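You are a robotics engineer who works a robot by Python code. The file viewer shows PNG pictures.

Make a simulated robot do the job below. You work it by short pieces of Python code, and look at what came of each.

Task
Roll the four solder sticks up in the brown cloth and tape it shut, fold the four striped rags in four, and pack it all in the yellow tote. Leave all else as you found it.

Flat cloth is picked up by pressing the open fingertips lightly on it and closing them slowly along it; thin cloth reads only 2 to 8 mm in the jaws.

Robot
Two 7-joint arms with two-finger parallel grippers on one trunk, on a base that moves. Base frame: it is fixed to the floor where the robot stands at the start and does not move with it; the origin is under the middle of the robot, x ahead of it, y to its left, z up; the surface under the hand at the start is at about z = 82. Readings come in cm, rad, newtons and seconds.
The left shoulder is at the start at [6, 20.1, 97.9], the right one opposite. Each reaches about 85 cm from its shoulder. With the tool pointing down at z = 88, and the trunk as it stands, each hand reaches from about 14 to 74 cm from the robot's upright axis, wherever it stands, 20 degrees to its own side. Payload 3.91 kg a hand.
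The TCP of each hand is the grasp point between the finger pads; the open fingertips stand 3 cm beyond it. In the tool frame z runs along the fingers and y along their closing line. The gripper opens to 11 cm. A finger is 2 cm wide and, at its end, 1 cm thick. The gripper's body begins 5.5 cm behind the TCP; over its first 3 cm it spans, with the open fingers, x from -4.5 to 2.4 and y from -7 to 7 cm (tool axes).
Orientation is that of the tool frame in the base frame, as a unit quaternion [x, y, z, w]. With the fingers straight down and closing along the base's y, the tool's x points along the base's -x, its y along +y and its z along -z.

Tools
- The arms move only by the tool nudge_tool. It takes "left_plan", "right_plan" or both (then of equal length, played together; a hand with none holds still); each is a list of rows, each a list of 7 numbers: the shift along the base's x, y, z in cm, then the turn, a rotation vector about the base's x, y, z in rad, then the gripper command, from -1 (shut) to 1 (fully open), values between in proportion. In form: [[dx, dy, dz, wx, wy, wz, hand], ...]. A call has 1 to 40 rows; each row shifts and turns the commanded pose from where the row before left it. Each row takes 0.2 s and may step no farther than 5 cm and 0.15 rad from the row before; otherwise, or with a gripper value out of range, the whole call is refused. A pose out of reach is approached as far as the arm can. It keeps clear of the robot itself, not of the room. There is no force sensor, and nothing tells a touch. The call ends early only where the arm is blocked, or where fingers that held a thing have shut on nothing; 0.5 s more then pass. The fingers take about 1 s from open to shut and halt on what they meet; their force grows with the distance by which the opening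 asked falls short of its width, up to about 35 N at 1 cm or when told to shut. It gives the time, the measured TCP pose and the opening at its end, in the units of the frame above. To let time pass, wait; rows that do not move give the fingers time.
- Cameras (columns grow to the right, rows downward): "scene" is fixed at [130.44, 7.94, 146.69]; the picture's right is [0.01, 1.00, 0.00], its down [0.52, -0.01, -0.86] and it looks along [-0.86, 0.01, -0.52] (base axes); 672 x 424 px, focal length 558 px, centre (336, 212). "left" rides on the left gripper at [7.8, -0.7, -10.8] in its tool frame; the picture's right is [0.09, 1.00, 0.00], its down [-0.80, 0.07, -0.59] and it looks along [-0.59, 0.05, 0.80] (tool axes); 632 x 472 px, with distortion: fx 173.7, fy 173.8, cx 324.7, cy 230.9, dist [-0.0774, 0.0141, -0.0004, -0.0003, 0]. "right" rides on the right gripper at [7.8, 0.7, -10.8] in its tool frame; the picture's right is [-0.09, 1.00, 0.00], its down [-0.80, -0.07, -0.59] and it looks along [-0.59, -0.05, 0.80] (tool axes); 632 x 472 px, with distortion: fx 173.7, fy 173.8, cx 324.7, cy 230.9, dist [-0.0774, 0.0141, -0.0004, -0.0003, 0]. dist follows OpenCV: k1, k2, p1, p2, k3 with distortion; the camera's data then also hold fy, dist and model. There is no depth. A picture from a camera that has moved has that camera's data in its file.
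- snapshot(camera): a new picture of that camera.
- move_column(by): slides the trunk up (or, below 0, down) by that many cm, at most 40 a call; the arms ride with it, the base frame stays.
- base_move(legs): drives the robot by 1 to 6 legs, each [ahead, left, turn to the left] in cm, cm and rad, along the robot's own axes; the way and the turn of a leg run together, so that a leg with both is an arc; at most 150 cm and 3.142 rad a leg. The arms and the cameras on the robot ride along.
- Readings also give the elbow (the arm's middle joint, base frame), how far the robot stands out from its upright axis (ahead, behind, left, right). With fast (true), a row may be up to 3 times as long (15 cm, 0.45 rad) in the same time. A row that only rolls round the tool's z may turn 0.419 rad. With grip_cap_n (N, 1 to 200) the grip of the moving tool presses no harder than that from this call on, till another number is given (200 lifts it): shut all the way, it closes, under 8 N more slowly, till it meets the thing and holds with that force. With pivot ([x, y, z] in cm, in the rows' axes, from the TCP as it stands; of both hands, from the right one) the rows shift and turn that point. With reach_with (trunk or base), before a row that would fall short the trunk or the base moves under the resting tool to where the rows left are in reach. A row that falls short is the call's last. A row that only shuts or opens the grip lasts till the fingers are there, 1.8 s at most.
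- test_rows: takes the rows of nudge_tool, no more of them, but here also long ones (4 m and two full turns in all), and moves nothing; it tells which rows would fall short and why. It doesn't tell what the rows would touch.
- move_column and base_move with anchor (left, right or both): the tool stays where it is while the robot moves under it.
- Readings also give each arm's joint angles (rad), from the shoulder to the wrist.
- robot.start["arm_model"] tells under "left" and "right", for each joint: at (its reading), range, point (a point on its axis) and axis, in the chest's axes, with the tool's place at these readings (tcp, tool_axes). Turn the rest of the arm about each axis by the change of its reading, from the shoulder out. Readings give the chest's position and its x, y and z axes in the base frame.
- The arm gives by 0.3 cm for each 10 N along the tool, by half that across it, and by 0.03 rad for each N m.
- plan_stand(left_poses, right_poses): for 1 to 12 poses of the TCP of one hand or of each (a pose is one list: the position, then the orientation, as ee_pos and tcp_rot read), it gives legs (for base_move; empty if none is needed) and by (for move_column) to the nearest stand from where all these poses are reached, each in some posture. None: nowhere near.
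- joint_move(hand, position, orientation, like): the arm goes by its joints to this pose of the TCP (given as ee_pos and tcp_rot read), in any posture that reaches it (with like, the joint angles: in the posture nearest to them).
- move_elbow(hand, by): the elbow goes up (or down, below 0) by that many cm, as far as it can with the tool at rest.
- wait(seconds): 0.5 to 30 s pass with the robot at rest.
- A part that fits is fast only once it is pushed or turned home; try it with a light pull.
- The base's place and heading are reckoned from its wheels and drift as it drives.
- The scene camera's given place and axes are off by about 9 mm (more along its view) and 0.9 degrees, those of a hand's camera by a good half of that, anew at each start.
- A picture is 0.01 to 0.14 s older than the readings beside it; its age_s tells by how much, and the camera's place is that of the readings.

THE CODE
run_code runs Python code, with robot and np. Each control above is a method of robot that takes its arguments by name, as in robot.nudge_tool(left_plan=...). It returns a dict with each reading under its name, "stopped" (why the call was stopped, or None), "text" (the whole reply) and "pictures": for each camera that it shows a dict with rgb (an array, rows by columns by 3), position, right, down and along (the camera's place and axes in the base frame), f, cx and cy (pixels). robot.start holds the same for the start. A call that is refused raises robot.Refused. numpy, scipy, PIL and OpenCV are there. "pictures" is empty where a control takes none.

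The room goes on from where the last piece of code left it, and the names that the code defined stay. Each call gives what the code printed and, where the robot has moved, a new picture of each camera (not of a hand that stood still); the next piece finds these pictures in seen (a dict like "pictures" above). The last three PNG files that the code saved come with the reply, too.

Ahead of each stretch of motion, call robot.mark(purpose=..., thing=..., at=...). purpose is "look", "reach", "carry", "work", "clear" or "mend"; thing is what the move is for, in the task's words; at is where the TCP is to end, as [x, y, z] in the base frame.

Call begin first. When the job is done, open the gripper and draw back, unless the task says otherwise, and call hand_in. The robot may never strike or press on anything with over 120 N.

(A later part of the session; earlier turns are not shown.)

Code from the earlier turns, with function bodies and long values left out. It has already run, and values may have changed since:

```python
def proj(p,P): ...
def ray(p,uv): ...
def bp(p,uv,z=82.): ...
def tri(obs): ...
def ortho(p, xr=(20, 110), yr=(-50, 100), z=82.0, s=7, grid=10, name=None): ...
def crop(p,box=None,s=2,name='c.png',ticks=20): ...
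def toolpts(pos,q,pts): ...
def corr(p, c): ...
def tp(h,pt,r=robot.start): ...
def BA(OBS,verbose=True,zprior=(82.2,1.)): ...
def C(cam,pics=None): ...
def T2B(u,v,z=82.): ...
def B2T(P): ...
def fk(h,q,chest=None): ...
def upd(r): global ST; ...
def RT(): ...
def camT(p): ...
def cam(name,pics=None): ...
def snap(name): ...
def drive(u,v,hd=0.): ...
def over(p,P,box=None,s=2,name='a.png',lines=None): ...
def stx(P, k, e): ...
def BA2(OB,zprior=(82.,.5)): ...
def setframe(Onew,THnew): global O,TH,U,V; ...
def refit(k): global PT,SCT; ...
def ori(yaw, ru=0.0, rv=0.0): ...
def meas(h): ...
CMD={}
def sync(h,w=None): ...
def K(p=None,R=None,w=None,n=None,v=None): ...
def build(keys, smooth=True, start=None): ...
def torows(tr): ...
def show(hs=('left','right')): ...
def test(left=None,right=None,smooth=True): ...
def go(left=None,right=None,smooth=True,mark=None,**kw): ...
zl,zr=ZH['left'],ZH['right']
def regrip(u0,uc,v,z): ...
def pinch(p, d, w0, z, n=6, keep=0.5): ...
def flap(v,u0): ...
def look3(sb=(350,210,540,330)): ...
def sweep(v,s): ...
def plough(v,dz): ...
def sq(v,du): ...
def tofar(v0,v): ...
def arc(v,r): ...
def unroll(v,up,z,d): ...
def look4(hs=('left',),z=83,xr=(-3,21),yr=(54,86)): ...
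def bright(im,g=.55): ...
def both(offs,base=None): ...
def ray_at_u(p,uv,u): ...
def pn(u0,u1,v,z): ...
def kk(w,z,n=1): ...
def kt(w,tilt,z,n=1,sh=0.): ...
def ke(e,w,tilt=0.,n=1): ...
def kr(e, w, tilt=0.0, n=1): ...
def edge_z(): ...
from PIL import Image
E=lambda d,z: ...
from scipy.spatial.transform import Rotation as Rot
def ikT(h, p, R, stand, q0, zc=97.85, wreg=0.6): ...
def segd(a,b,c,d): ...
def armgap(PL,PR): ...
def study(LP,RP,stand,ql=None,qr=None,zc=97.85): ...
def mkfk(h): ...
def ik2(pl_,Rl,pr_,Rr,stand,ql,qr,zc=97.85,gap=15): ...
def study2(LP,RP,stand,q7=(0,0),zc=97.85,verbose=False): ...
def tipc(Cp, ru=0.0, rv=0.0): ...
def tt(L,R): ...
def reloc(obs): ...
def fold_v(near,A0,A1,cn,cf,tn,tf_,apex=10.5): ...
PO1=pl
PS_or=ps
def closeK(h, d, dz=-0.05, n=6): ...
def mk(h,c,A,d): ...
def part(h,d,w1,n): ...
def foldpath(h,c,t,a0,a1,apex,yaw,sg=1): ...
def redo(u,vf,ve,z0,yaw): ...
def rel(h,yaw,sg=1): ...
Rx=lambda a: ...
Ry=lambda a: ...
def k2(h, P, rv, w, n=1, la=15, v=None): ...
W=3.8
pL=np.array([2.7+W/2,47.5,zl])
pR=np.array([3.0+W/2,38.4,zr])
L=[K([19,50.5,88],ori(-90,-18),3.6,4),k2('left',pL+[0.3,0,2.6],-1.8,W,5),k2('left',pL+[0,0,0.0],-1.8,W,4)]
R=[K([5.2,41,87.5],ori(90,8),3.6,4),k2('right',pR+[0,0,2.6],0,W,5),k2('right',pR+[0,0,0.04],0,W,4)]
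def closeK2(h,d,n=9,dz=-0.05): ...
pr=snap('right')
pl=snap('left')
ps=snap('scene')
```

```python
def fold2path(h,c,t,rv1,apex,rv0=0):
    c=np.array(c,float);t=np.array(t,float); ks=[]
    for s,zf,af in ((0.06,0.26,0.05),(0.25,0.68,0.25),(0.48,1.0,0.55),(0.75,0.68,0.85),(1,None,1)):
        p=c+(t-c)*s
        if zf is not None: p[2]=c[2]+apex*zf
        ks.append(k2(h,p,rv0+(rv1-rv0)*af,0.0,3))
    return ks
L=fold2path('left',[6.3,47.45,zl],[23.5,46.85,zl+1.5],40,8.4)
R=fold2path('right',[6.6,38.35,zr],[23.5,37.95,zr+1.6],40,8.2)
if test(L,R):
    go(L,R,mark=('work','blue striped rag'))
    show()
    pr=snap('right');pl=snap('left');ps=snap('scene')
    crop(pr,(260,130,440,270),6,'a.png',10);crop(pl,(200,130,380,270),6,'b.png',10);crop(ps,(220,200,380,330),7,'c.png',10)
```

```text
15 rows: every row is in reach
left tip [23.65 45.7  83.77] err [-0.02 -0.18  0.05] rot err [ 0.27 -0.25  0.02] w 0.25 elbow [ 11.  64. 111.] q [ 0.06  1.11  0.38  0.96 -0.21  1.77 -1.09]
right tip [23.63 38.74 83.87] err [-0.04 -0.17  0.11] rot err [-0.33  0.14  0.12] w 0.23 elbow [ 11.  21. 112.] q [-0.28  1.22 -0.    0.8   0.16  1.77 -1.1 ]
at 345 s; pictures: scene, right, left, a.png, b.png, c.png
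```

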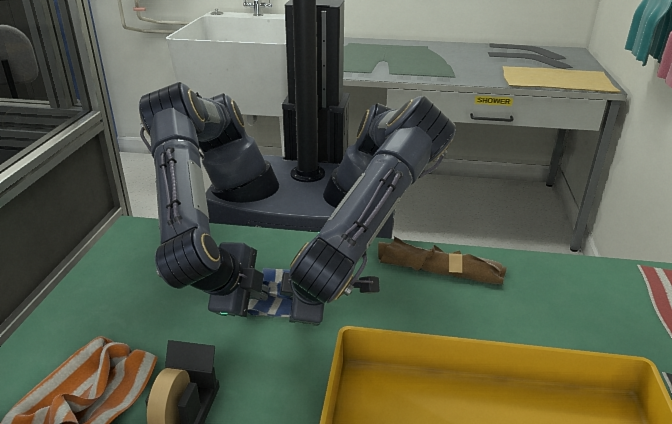

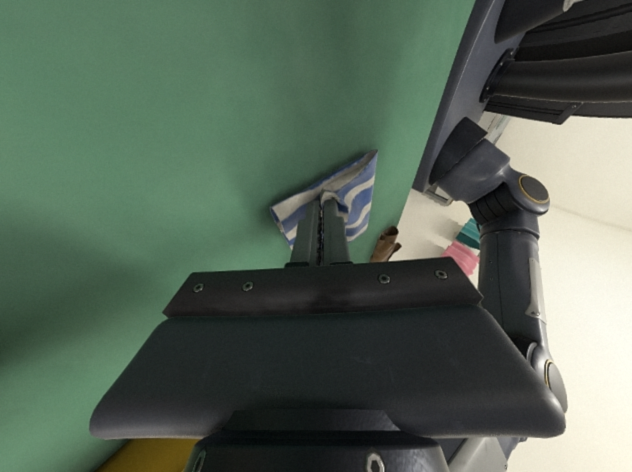

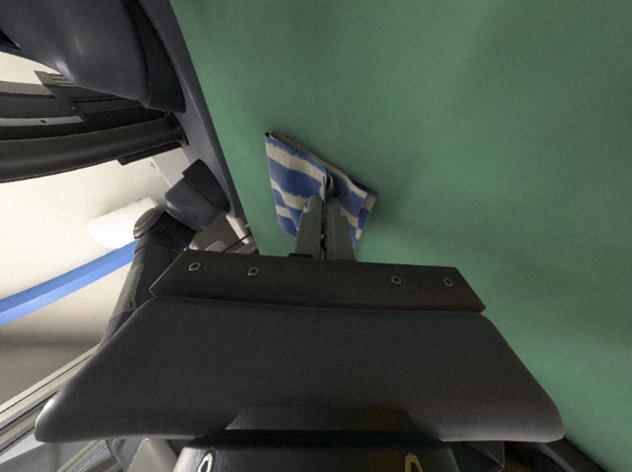

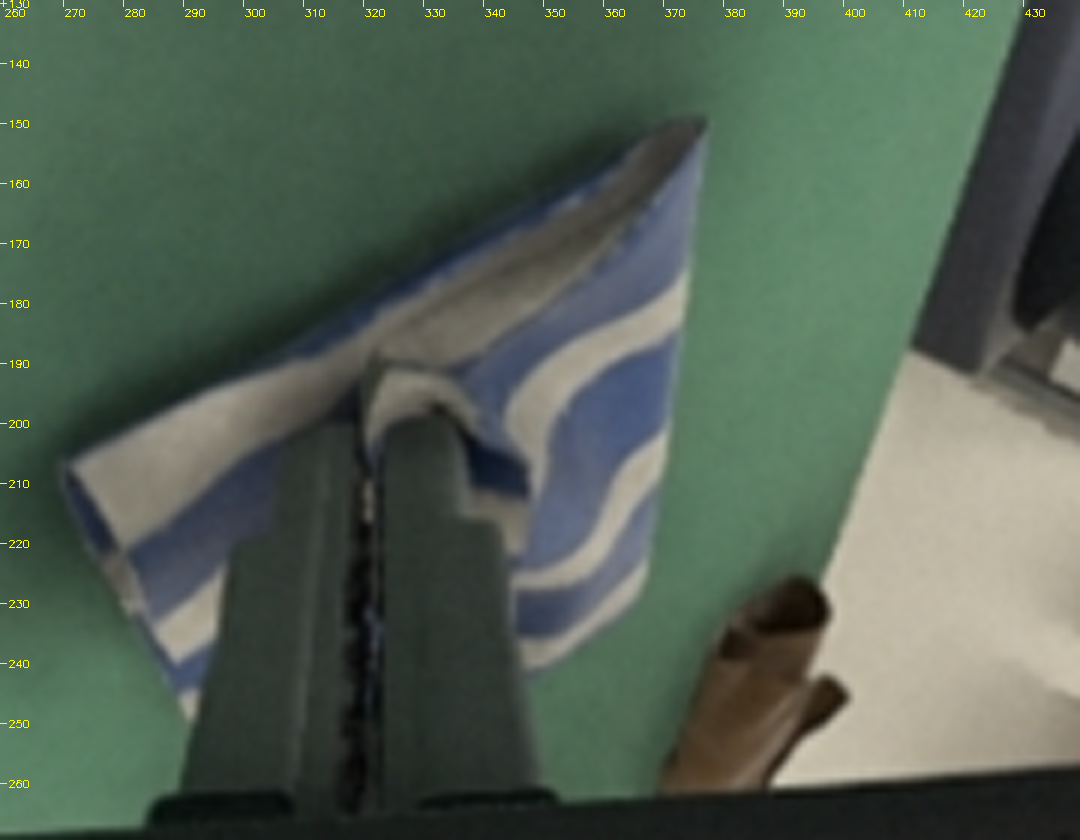

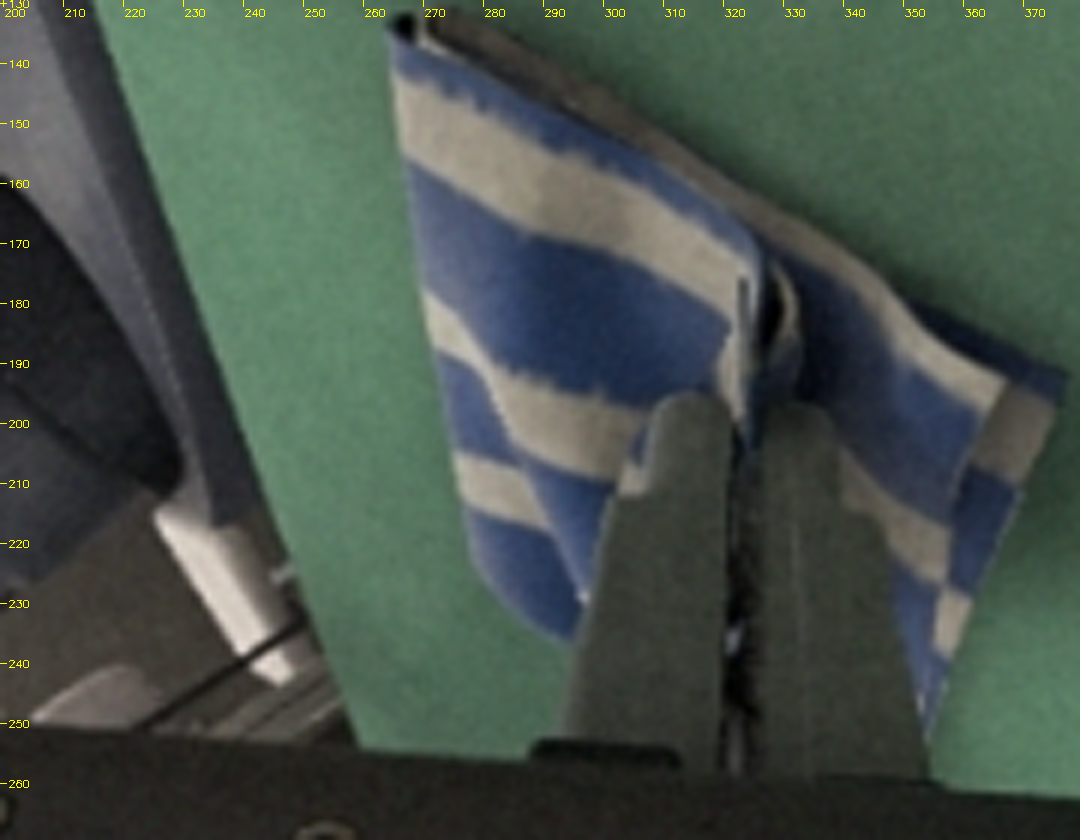

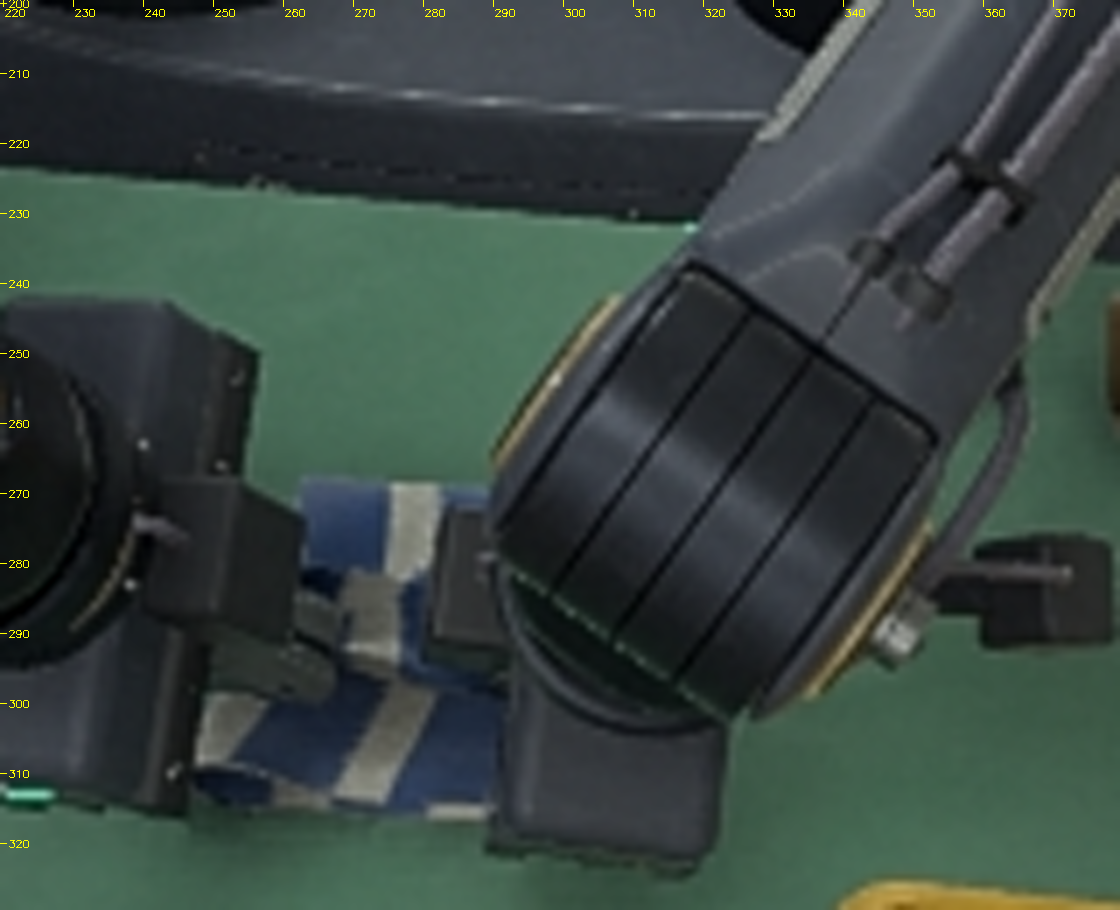

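```python
def rel2(h,P):
    P=np.array(P,float)
    return [k2(h,P+[0.1,0,0.35],40,1.3,2),k2(h,P+[2.2,0,0.45],38,1.6,2),k2(h,P+[4.4,0,1.2],28,2.0,2),k2(h,P+[5,0,6],8,3.0,3)]
L=rel2('left',[23.5,46.85,zl+1.5]);R=rel2('right',[23.5,37.95,zr+1.6])
if test(L,R):
    go(L,R,mark=('clear','blue striped rag'))
    show()
    pr=snap('right');pl=snap('left');ps=snap('scene')
    ortho(pr,(10,32),(32,54),82.8,36,2,'a.png');ortho(pl,(10,32),(32,54),82.8,36,2,'b.png');crop(ps,(220,230,380,340),7,'c.png',10)
```

```text
9 rows: every row is in reach
left tip [28.52 45.73 89.85] err [-0.02 -0.15  0.07] rot err [-0.    0.03 -0.16] w 3.04 elbow [  5.  66. 120.] q [ 0.04  0.79  0.41  1.23 -0.34  1.33 -1.14]
right tip [28.43 38.71 89.92] err [-0.11 -0.2   0.1 ] rot err [-0.44  0.34 -0.02] w 2.95 elbow [  4.  20. 121.] q [-0.42  0.9  -0.08  1.1   0.03  1.31 -1.18]
at 348 s; pictures: scene, right, left, a.png, b.png, c.png
```

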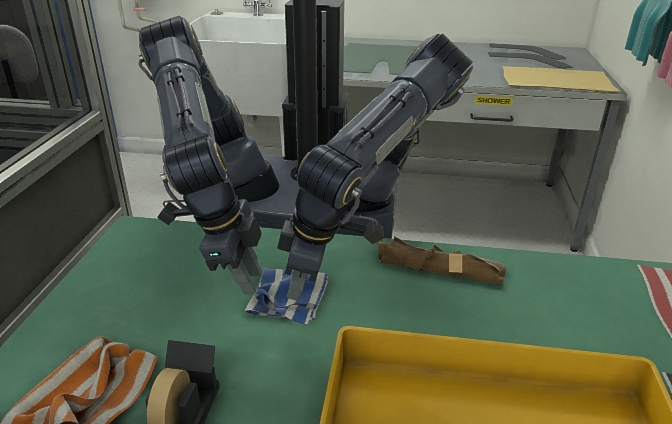

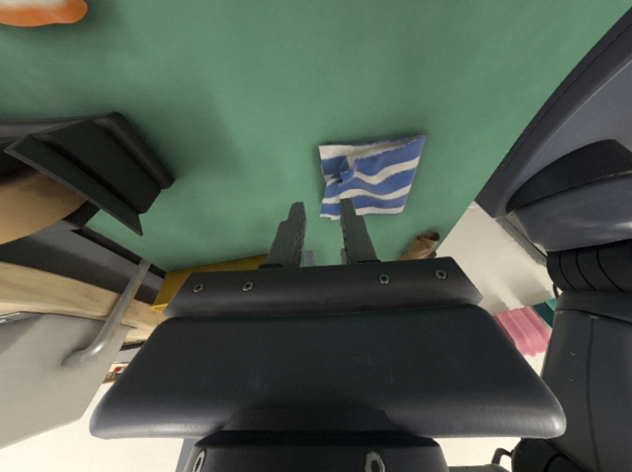

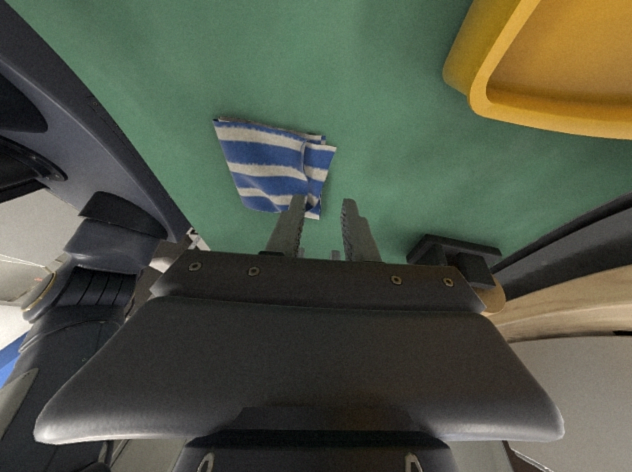

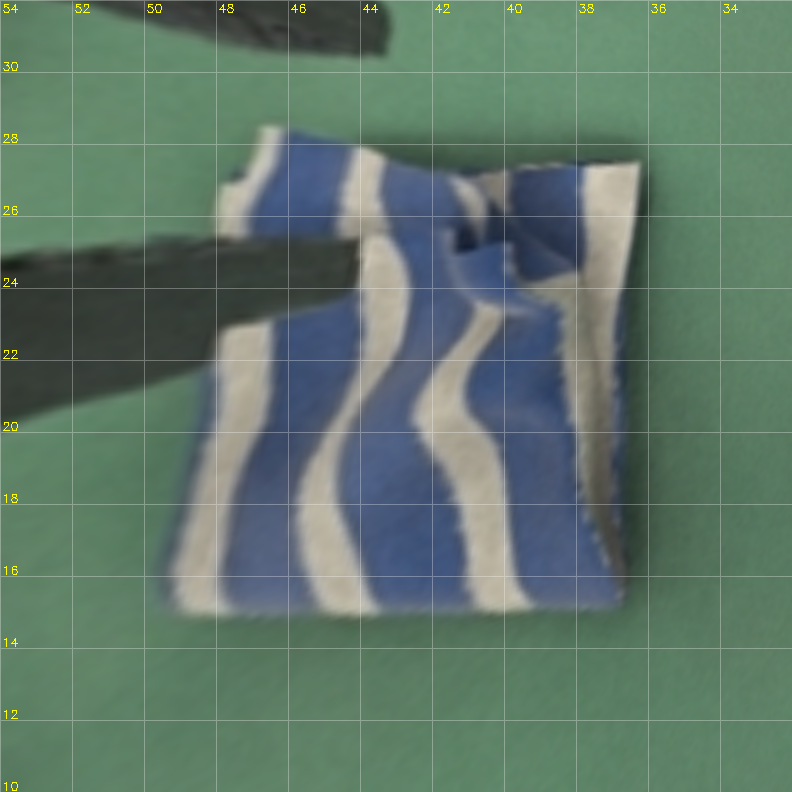

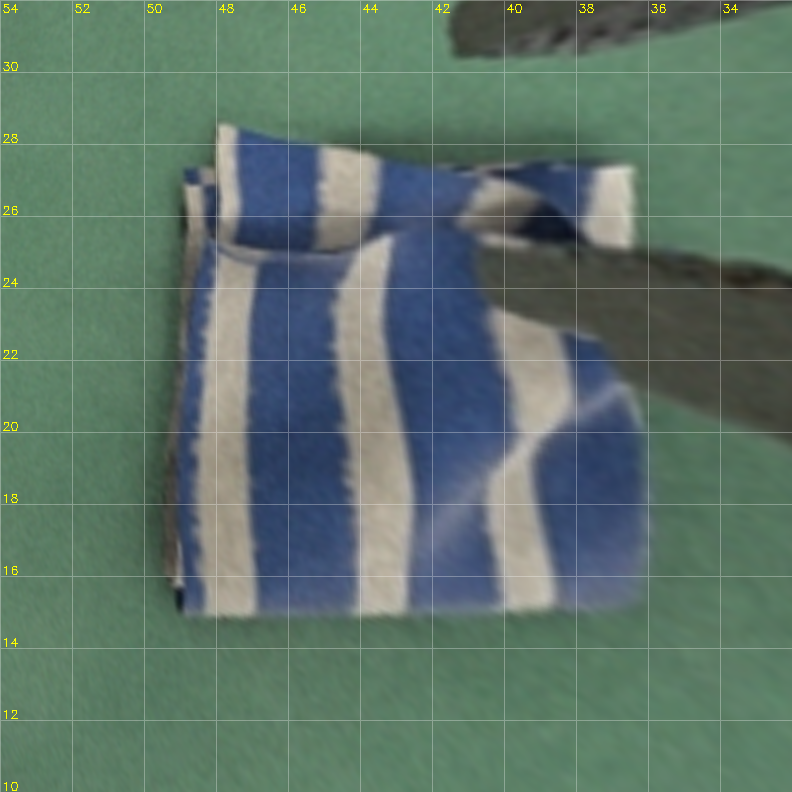

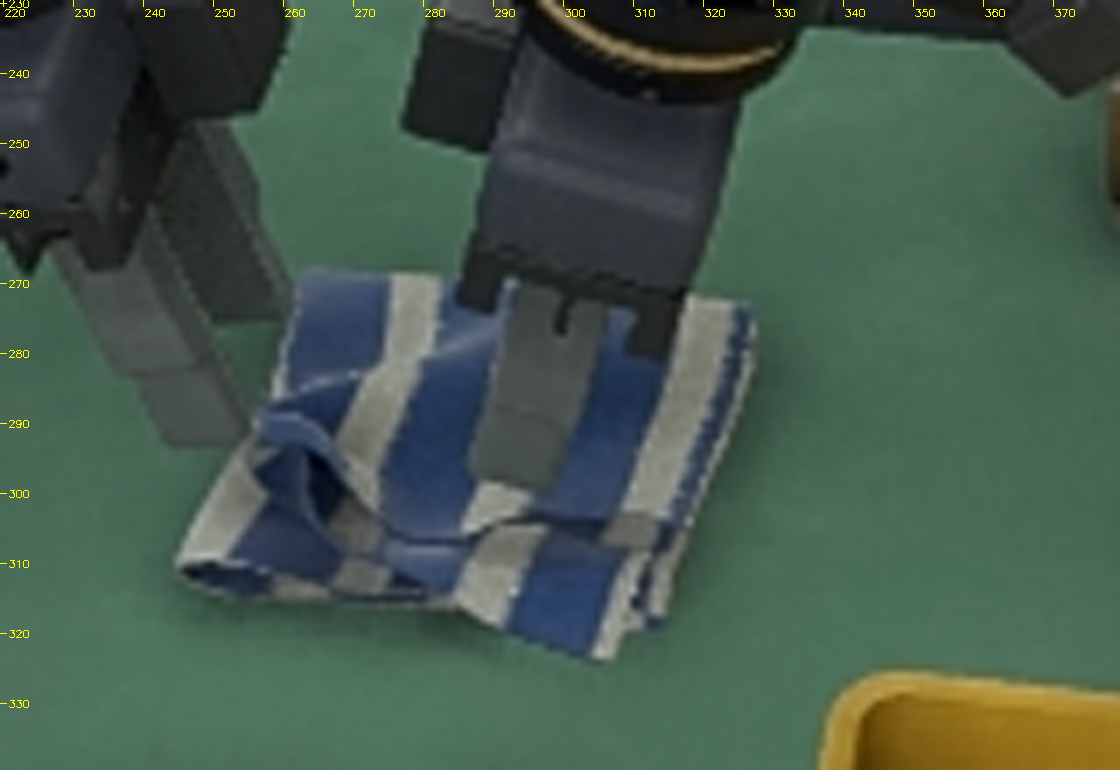

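```python
def iron(h,v,z0,u0=20.0,w1=7.0):
    return [k2(h,[u0+1.2,v,z0+3.6],0,0.9,3,10),k2(h,[u0+0.4,v,z0+0.42],0,0.8,3,10),k2(h,[u0+w1/2,v,z0+0.42],0,w1,8,10)]
L=iron('left',47.7,zl);R=iron('right',38.1,zr)
if test(L,R,False):
    go(L[:2],R[:2],smooth=True,mark=('work','blue striped rag'));show()
    go(L[2:],R[2:],smooth=False);show()
    pr=snap('right');pl=snap('left');ps=snap('scene')
    crop(pr,(230,150,420,270),6,'a.png',10);crop(pl,(230,150,420,270),6,'b.png',10);crop(ps,(220,230,380,340),7,'c.png',10)
```

```text
14 rows: every row is in reach
left tip [20.45 46.62 82.71] err [ 0.05 -0.1   0.09] rot err [-0.18  0.13  0.13] w 0.86 elbow [  0.  67. 123.] q [ 0.06  0.62  0.36  1.78 -0.5   0.88 -0.97]
right tip [20.33 38.99 82.68] err [-0.07 -0.1   0.13] rot err [-0.24  0.09 -0.01] w 0.85 elbow [  0.  20. 125.] q [-0.56  0.77 -0.13  1.64 -0.09  0.82 -1.05]
left tip [23.47 46.55 82.67] err [-0.03 -0.16  0.05] rot err [-0.19  0.29  0.12] w 7.0 elbow [  2.  67. 122.] q [ 0.06  0.69  0.36  1.66 -0.5   0.93 -1.01]
right tip [23.37 38.88 82.67] err [-0.13 -0.2   0.12] rot err [-0.17  0.18 -0.  ] w 6.98 elbow [  2.  20. 124.] q [-0.52  0.82 -0.13  1.52 -0.09  0.88 -1.09]
at 351 s; pictures: scene, right, left, a.png, b.png, c.png
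```

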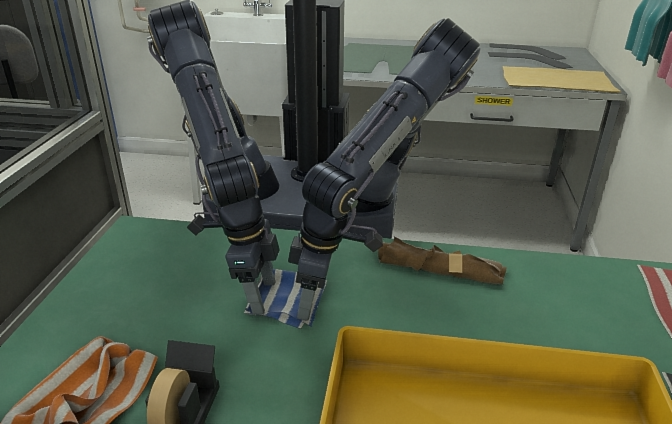

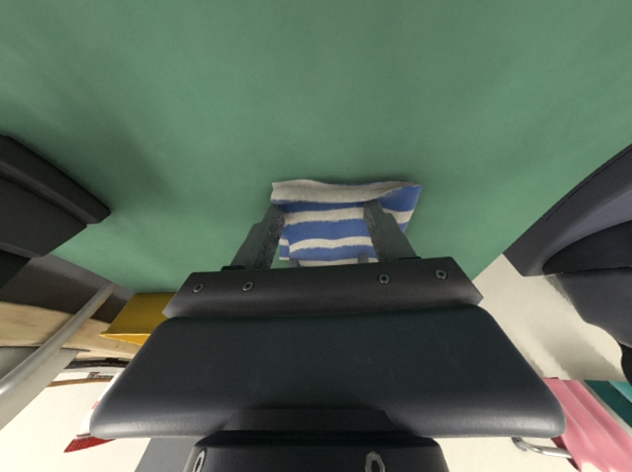

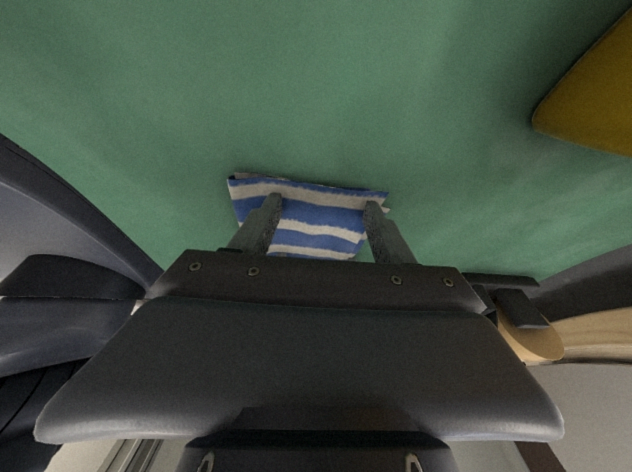

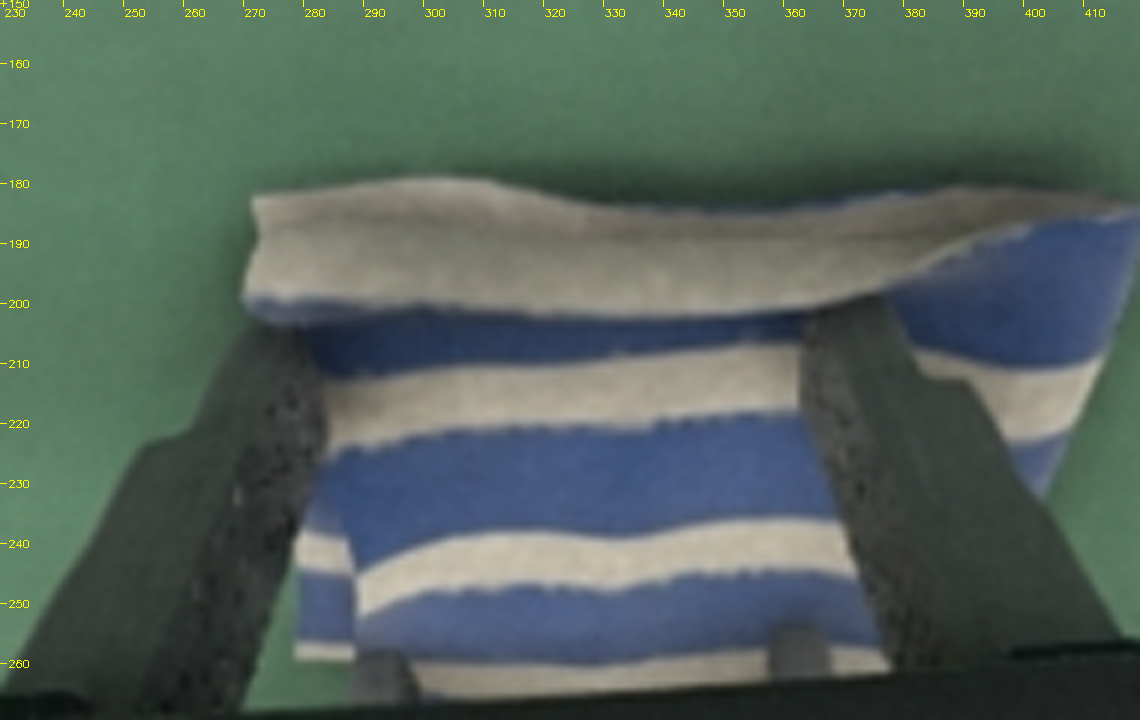

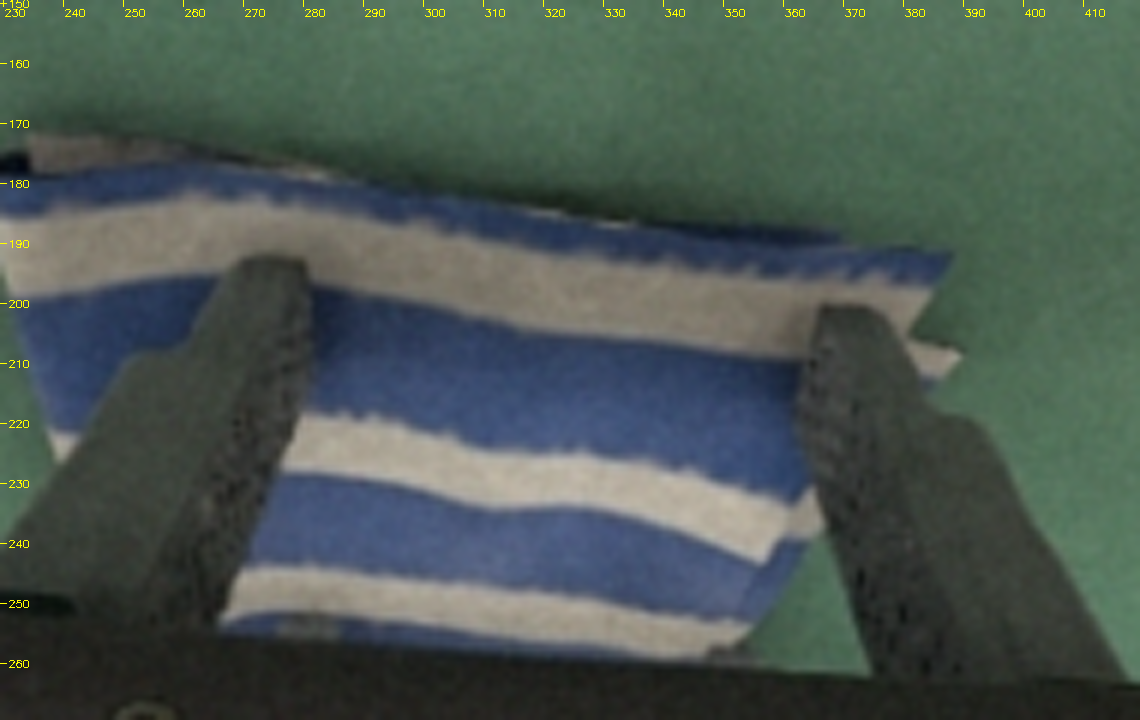

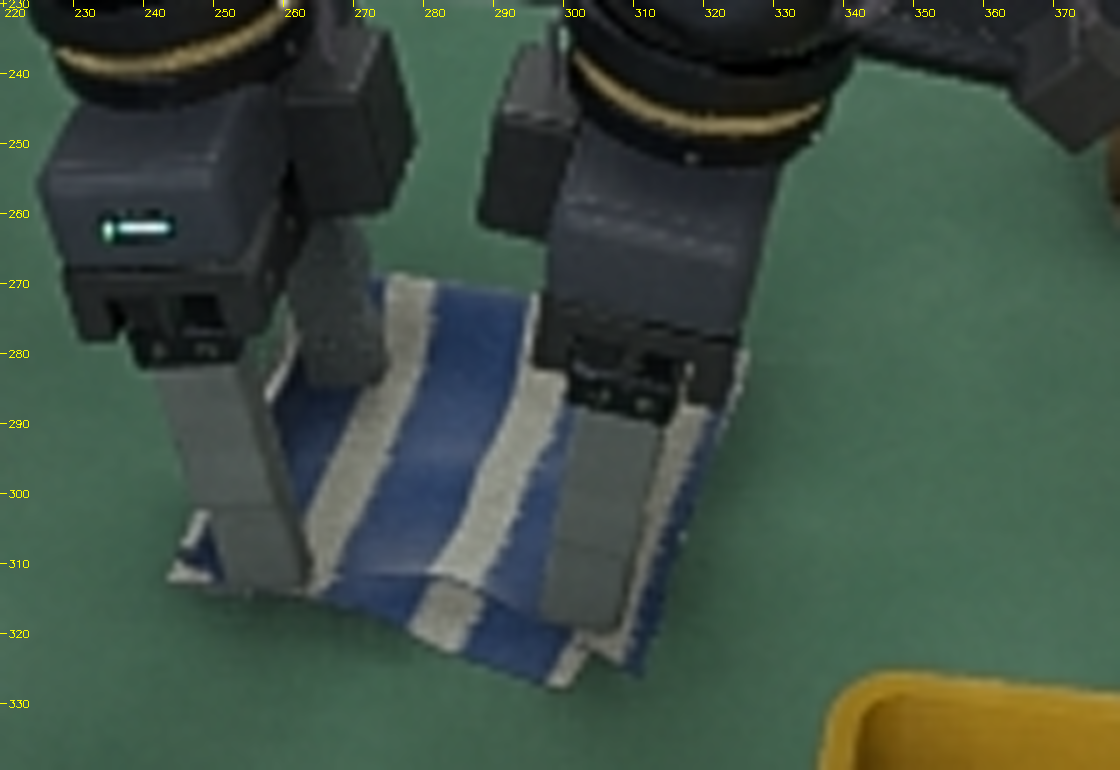

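```python
L=[K(CMD['left'][0]+[0,0,3],None,7,2),K([27,47,91],ori(-90,-8),5,4),K([29,46,94],ori(-90,0),3.5,4)]
R=[K(CMD['right'][0]+[0,0,3],None,7,2),K([28,30,93],ori(70,8,-3),5,4),K([40,19,96],ori(35,0,-8),3.5,4)]
if test(L,R):
    go(L,R,mark=('reach','orange striped rag','right'));show()
    pr=snap('right');pl=snap('left');ps=snap('scene')
    PO2=pr
    crop(ps,(220,230,380,340),7,'c.png',10)
    Image.fromarray(pr['rgb']).resize((1264,944),Image.LANCZOS).save('a.png')
    crop(PO1,(440,190,632,390),6,'b.png',10)
```

```text
12 rows: every row is in reach
left tip [29.01 45.85 94.06] err [ 0.01 -0.15  0.06] rot err [ 0.19 -0.31  0.09] w 3.42 elbow [  3.  62. 123.] q [-0.15  0.72  0.34  1.23 -0.56  1.4  -0.99]
right tip [39.89 18.82 96.08] err [-0.11 -0.18  0.08] rot err [-0.07  0.19 -0.13] w 3.49 elbow [  5.  17. 121.] q [-0.33  0.89 -0.41  0.78 -0.04  1.4  -0.56]
at 355 s; pictures: scene, right, left, c.png, a.png, b.png
```

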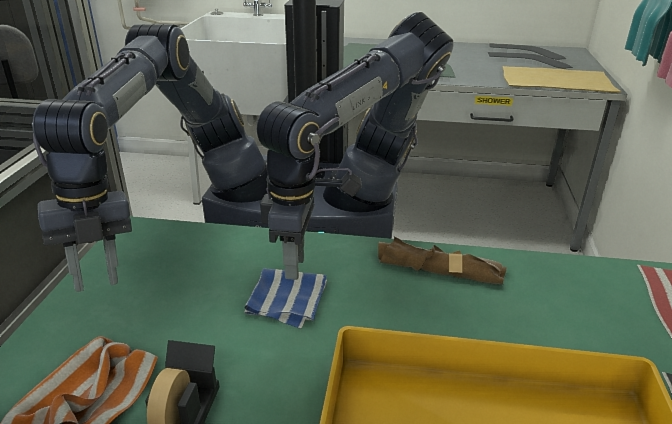

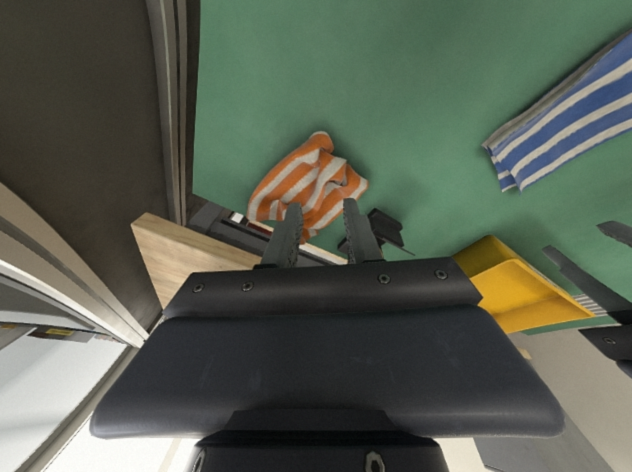

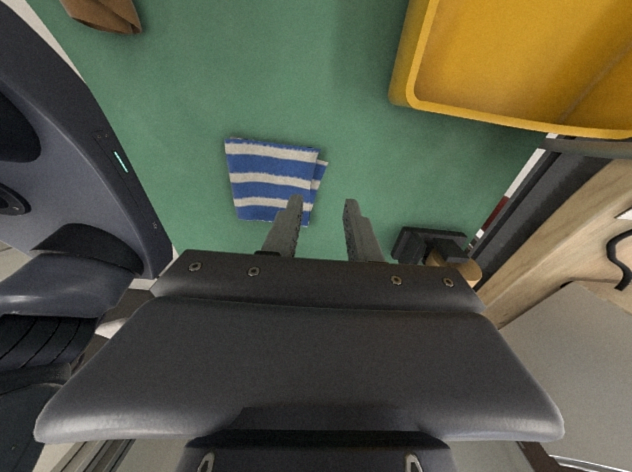

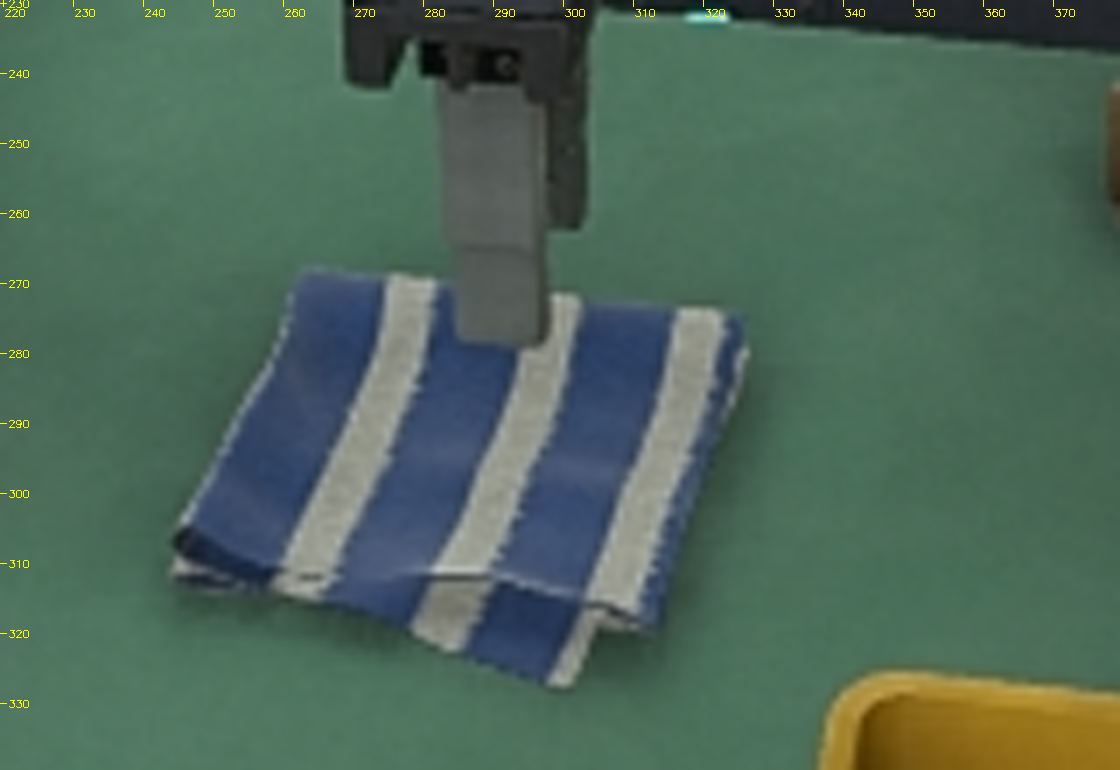

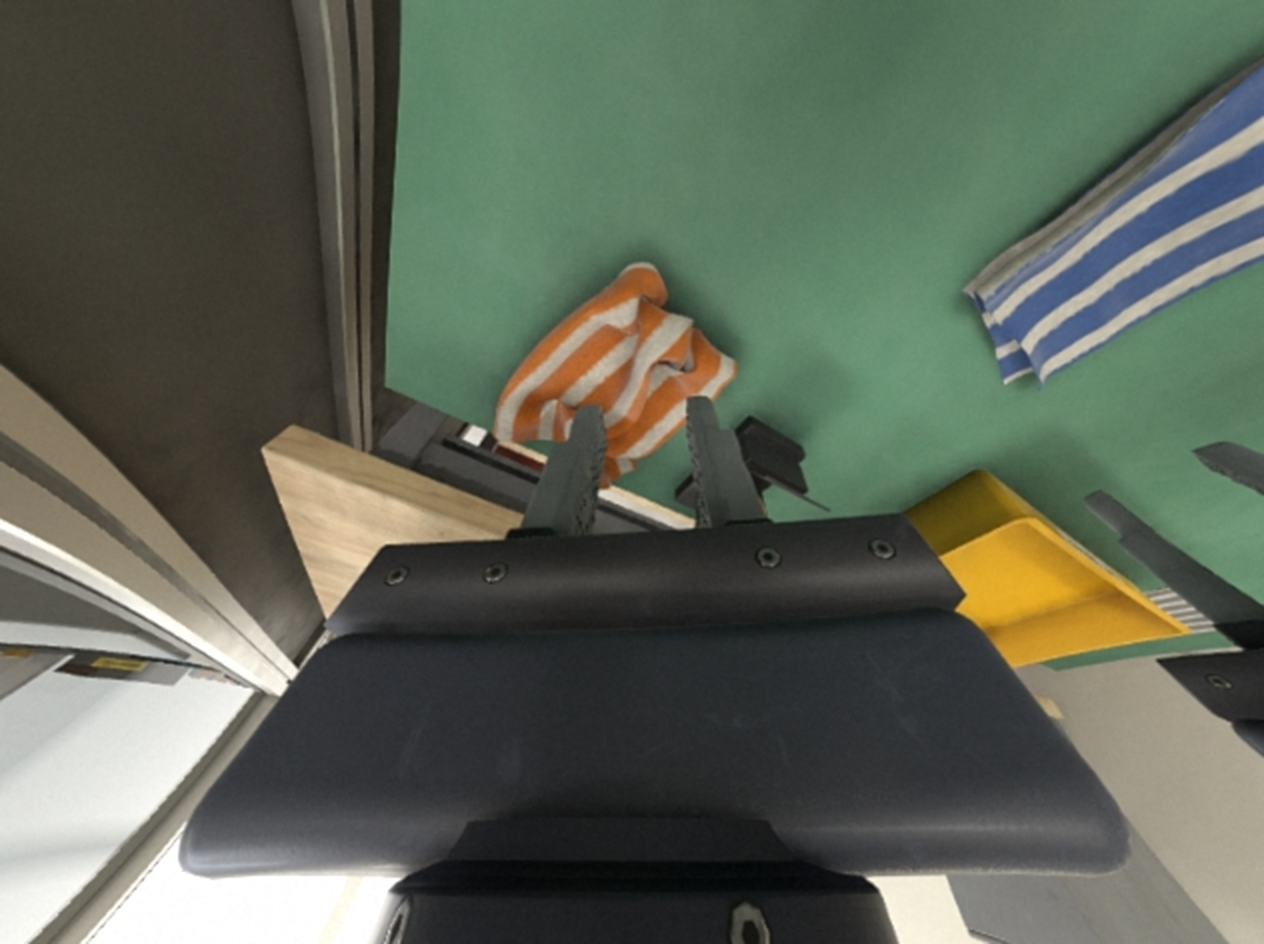

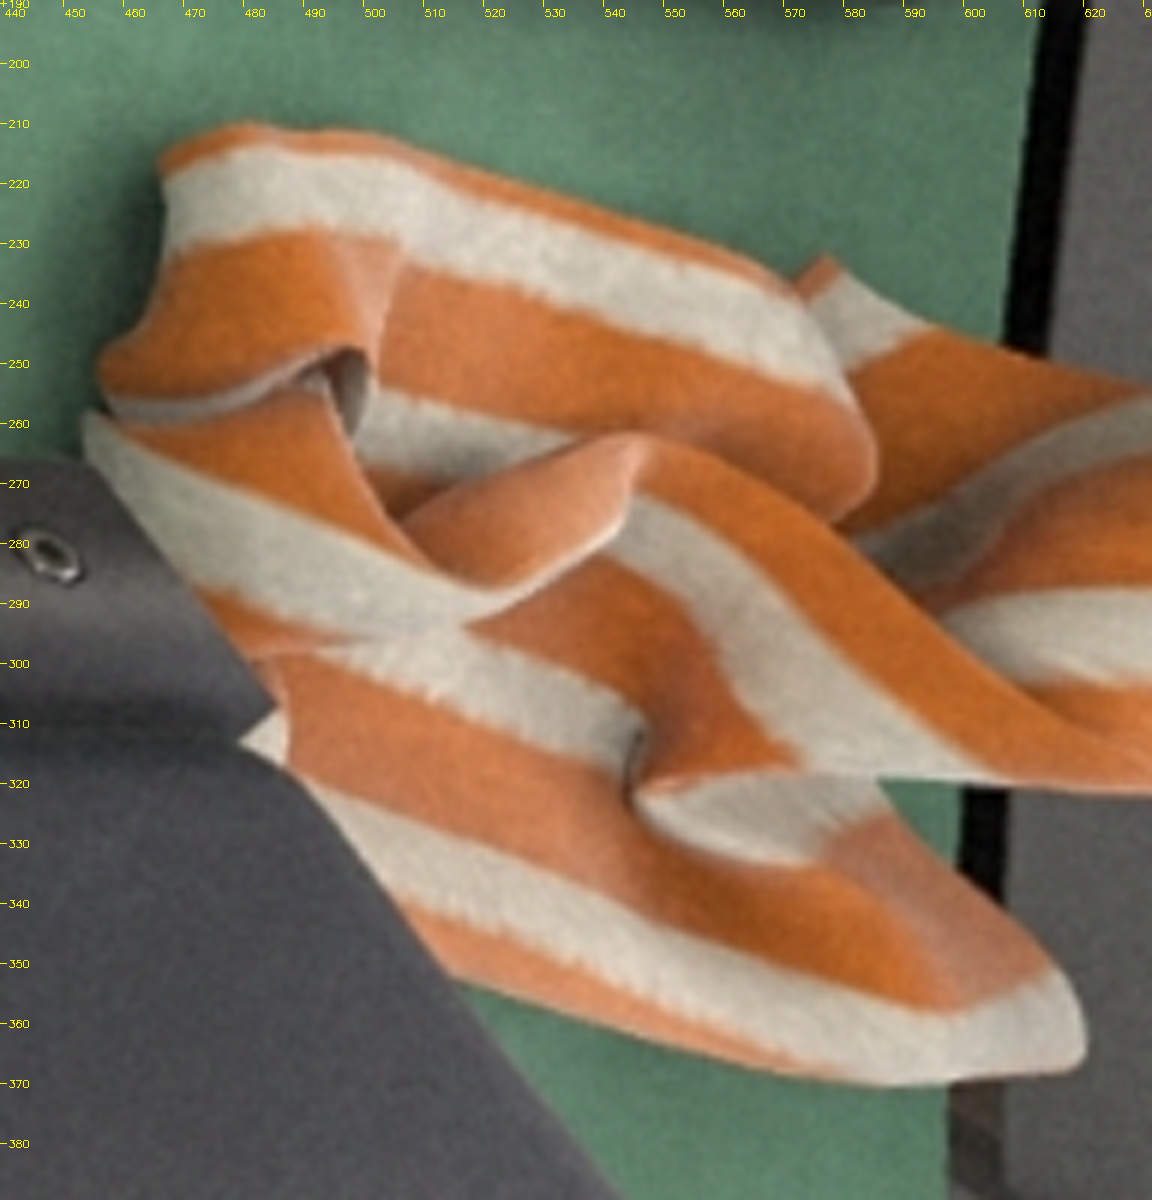

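```python
crop(pr,(235,120,385,255),8,'a.png',10)
ortho(pr,(32,64),(4,34),83.5,32,2,'b.png')
ortho(PO1,(32,64),(4,34),83.5,32,2,'c.png')
print(tri([(PO1,(466,217)),(PS_or,(157.5,357)),(pr,(368.5,181.5))]))
```

```text
(array([40.2 , 26.02, 82.58]), [array([-0.3, -2.1]), array([-0.5, -0.3]), array([-0.9, -0.3])])
at 355 s; pictures: a.png, b.png, c.png
```

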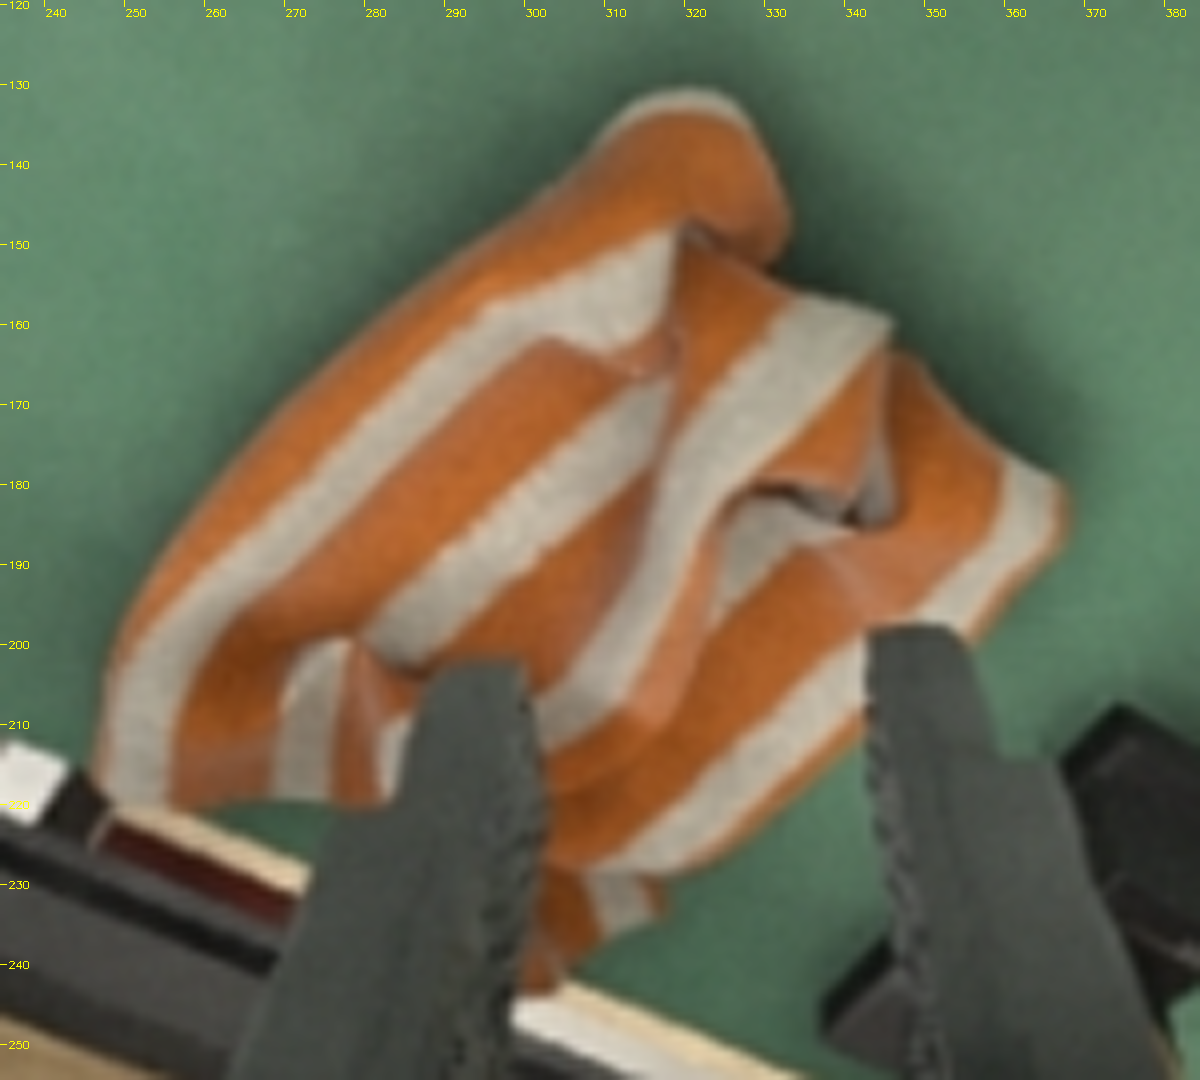

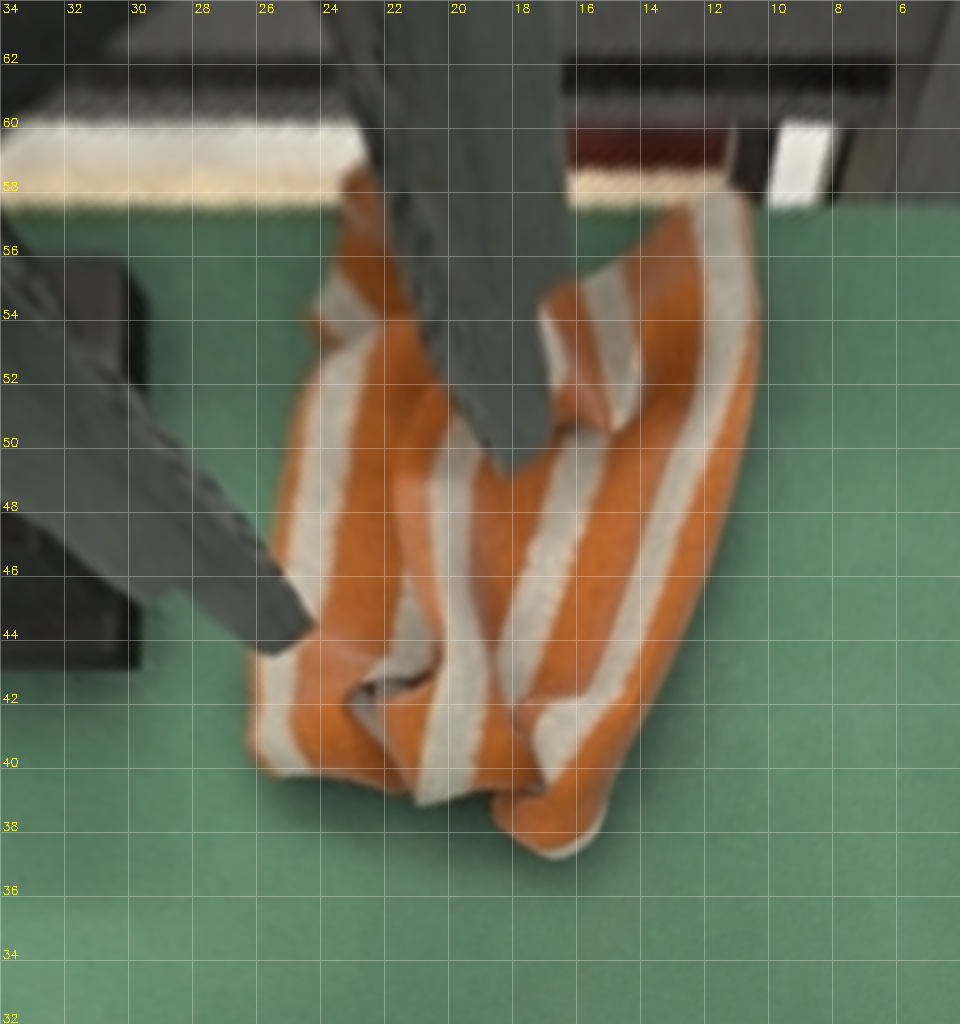

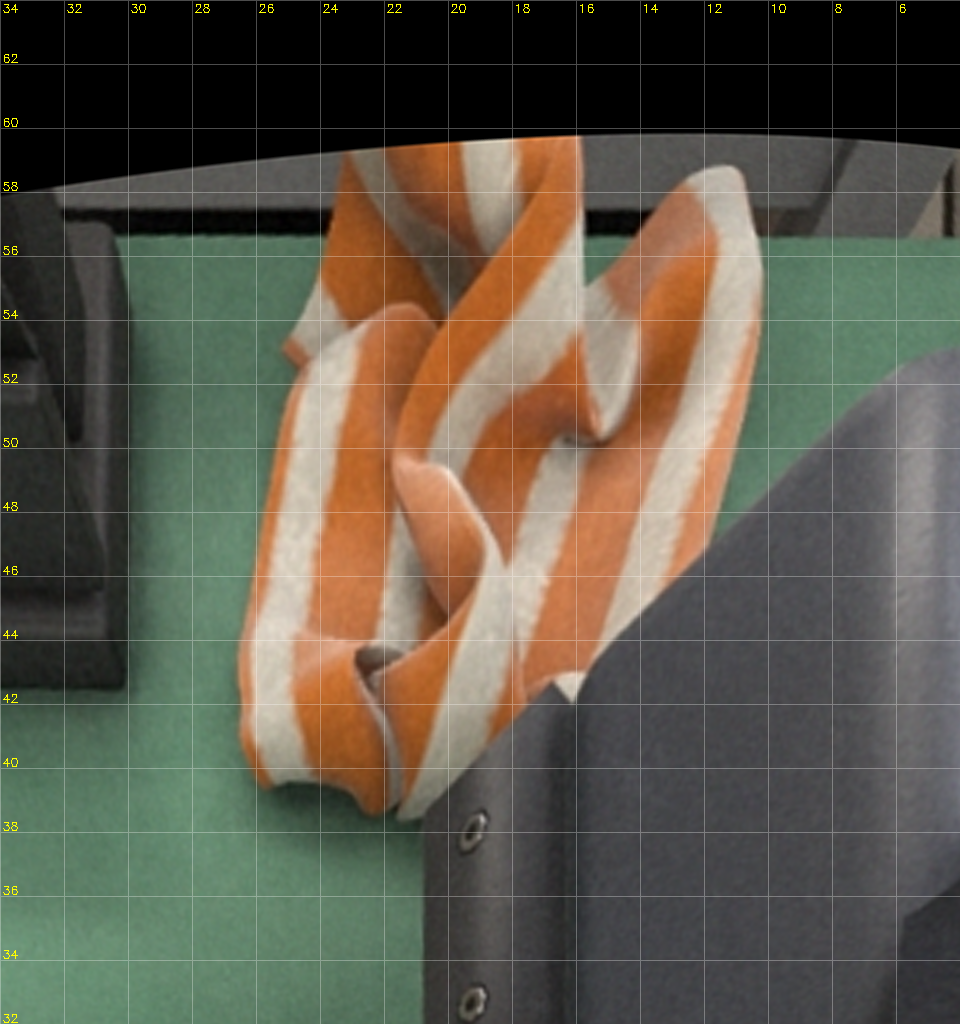

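```python
print('blade',tri([(PS_or,(168,340)),(pr,(402,245))]),tri([(PS_or,(214.5,346)),(pr,(415,255))]))
Rz_=lambda a:Rot.from_euler('z',a,degrees=True).as_matrix()
def k3(P,yaw,lean,w,n=1,ru=0,v=None):
    # hand closing along the yawed v axis, leaning about its closing line (lean<0: toward the camera side); P = lower tip edge middle
    R_=Rx(ru)@Rz_(yaw)@Ry(lean)@ori(0)
    xh=R_[:,0]*(1 if lean>0 else -1)
    return K(np.array(P,float)+(xh if lean!=0 else 0),R_,w,n,v)
k=k3([41,24.9,zr],12,-22,3.6);print(k['p'],k['R'].round(2))
bx=[k['p']+k['R']@np.array([x,y,z]) for x in(-4.5,2.4) for y in(-7,7) for z in(-8.5,-11.5)]
print(np.round(bx,1))
R=[k3([39.5,24,90],18,-18,3.6,3),k3([41,24.9,zr+3.5],12,-22,3.6,3)]
test(None,R+[k])
```

```text
blade (array([43.25, 31.7 , 90.97]), [array([ 8.7, -5.9]), array([-10.3,  -0.7])]) (array([43.7 , 37.44, 90.03]), [array([ 0.5, -0.4]), array([-0.6, -0.1])])
[41.91 25.09 82.33] [[-0.91 -0.21  0.37]
 [-0.19  0.98  0.08]
 [-0.37  0.   -0.93]]
[[44.3 18.5 91.9]
 [43.2 18.2 94.7]
 [41.4 32.1 91.9]
 [40.3 31.9 94.7]
 [38.1 17.1 89.3]
 [37.  16.9 92.1]
 [35.2 30.8 89.3]
 [34.1 30.6 92.1]]
8 rows: every row is in reach
at 355 s; pictures: scene
```

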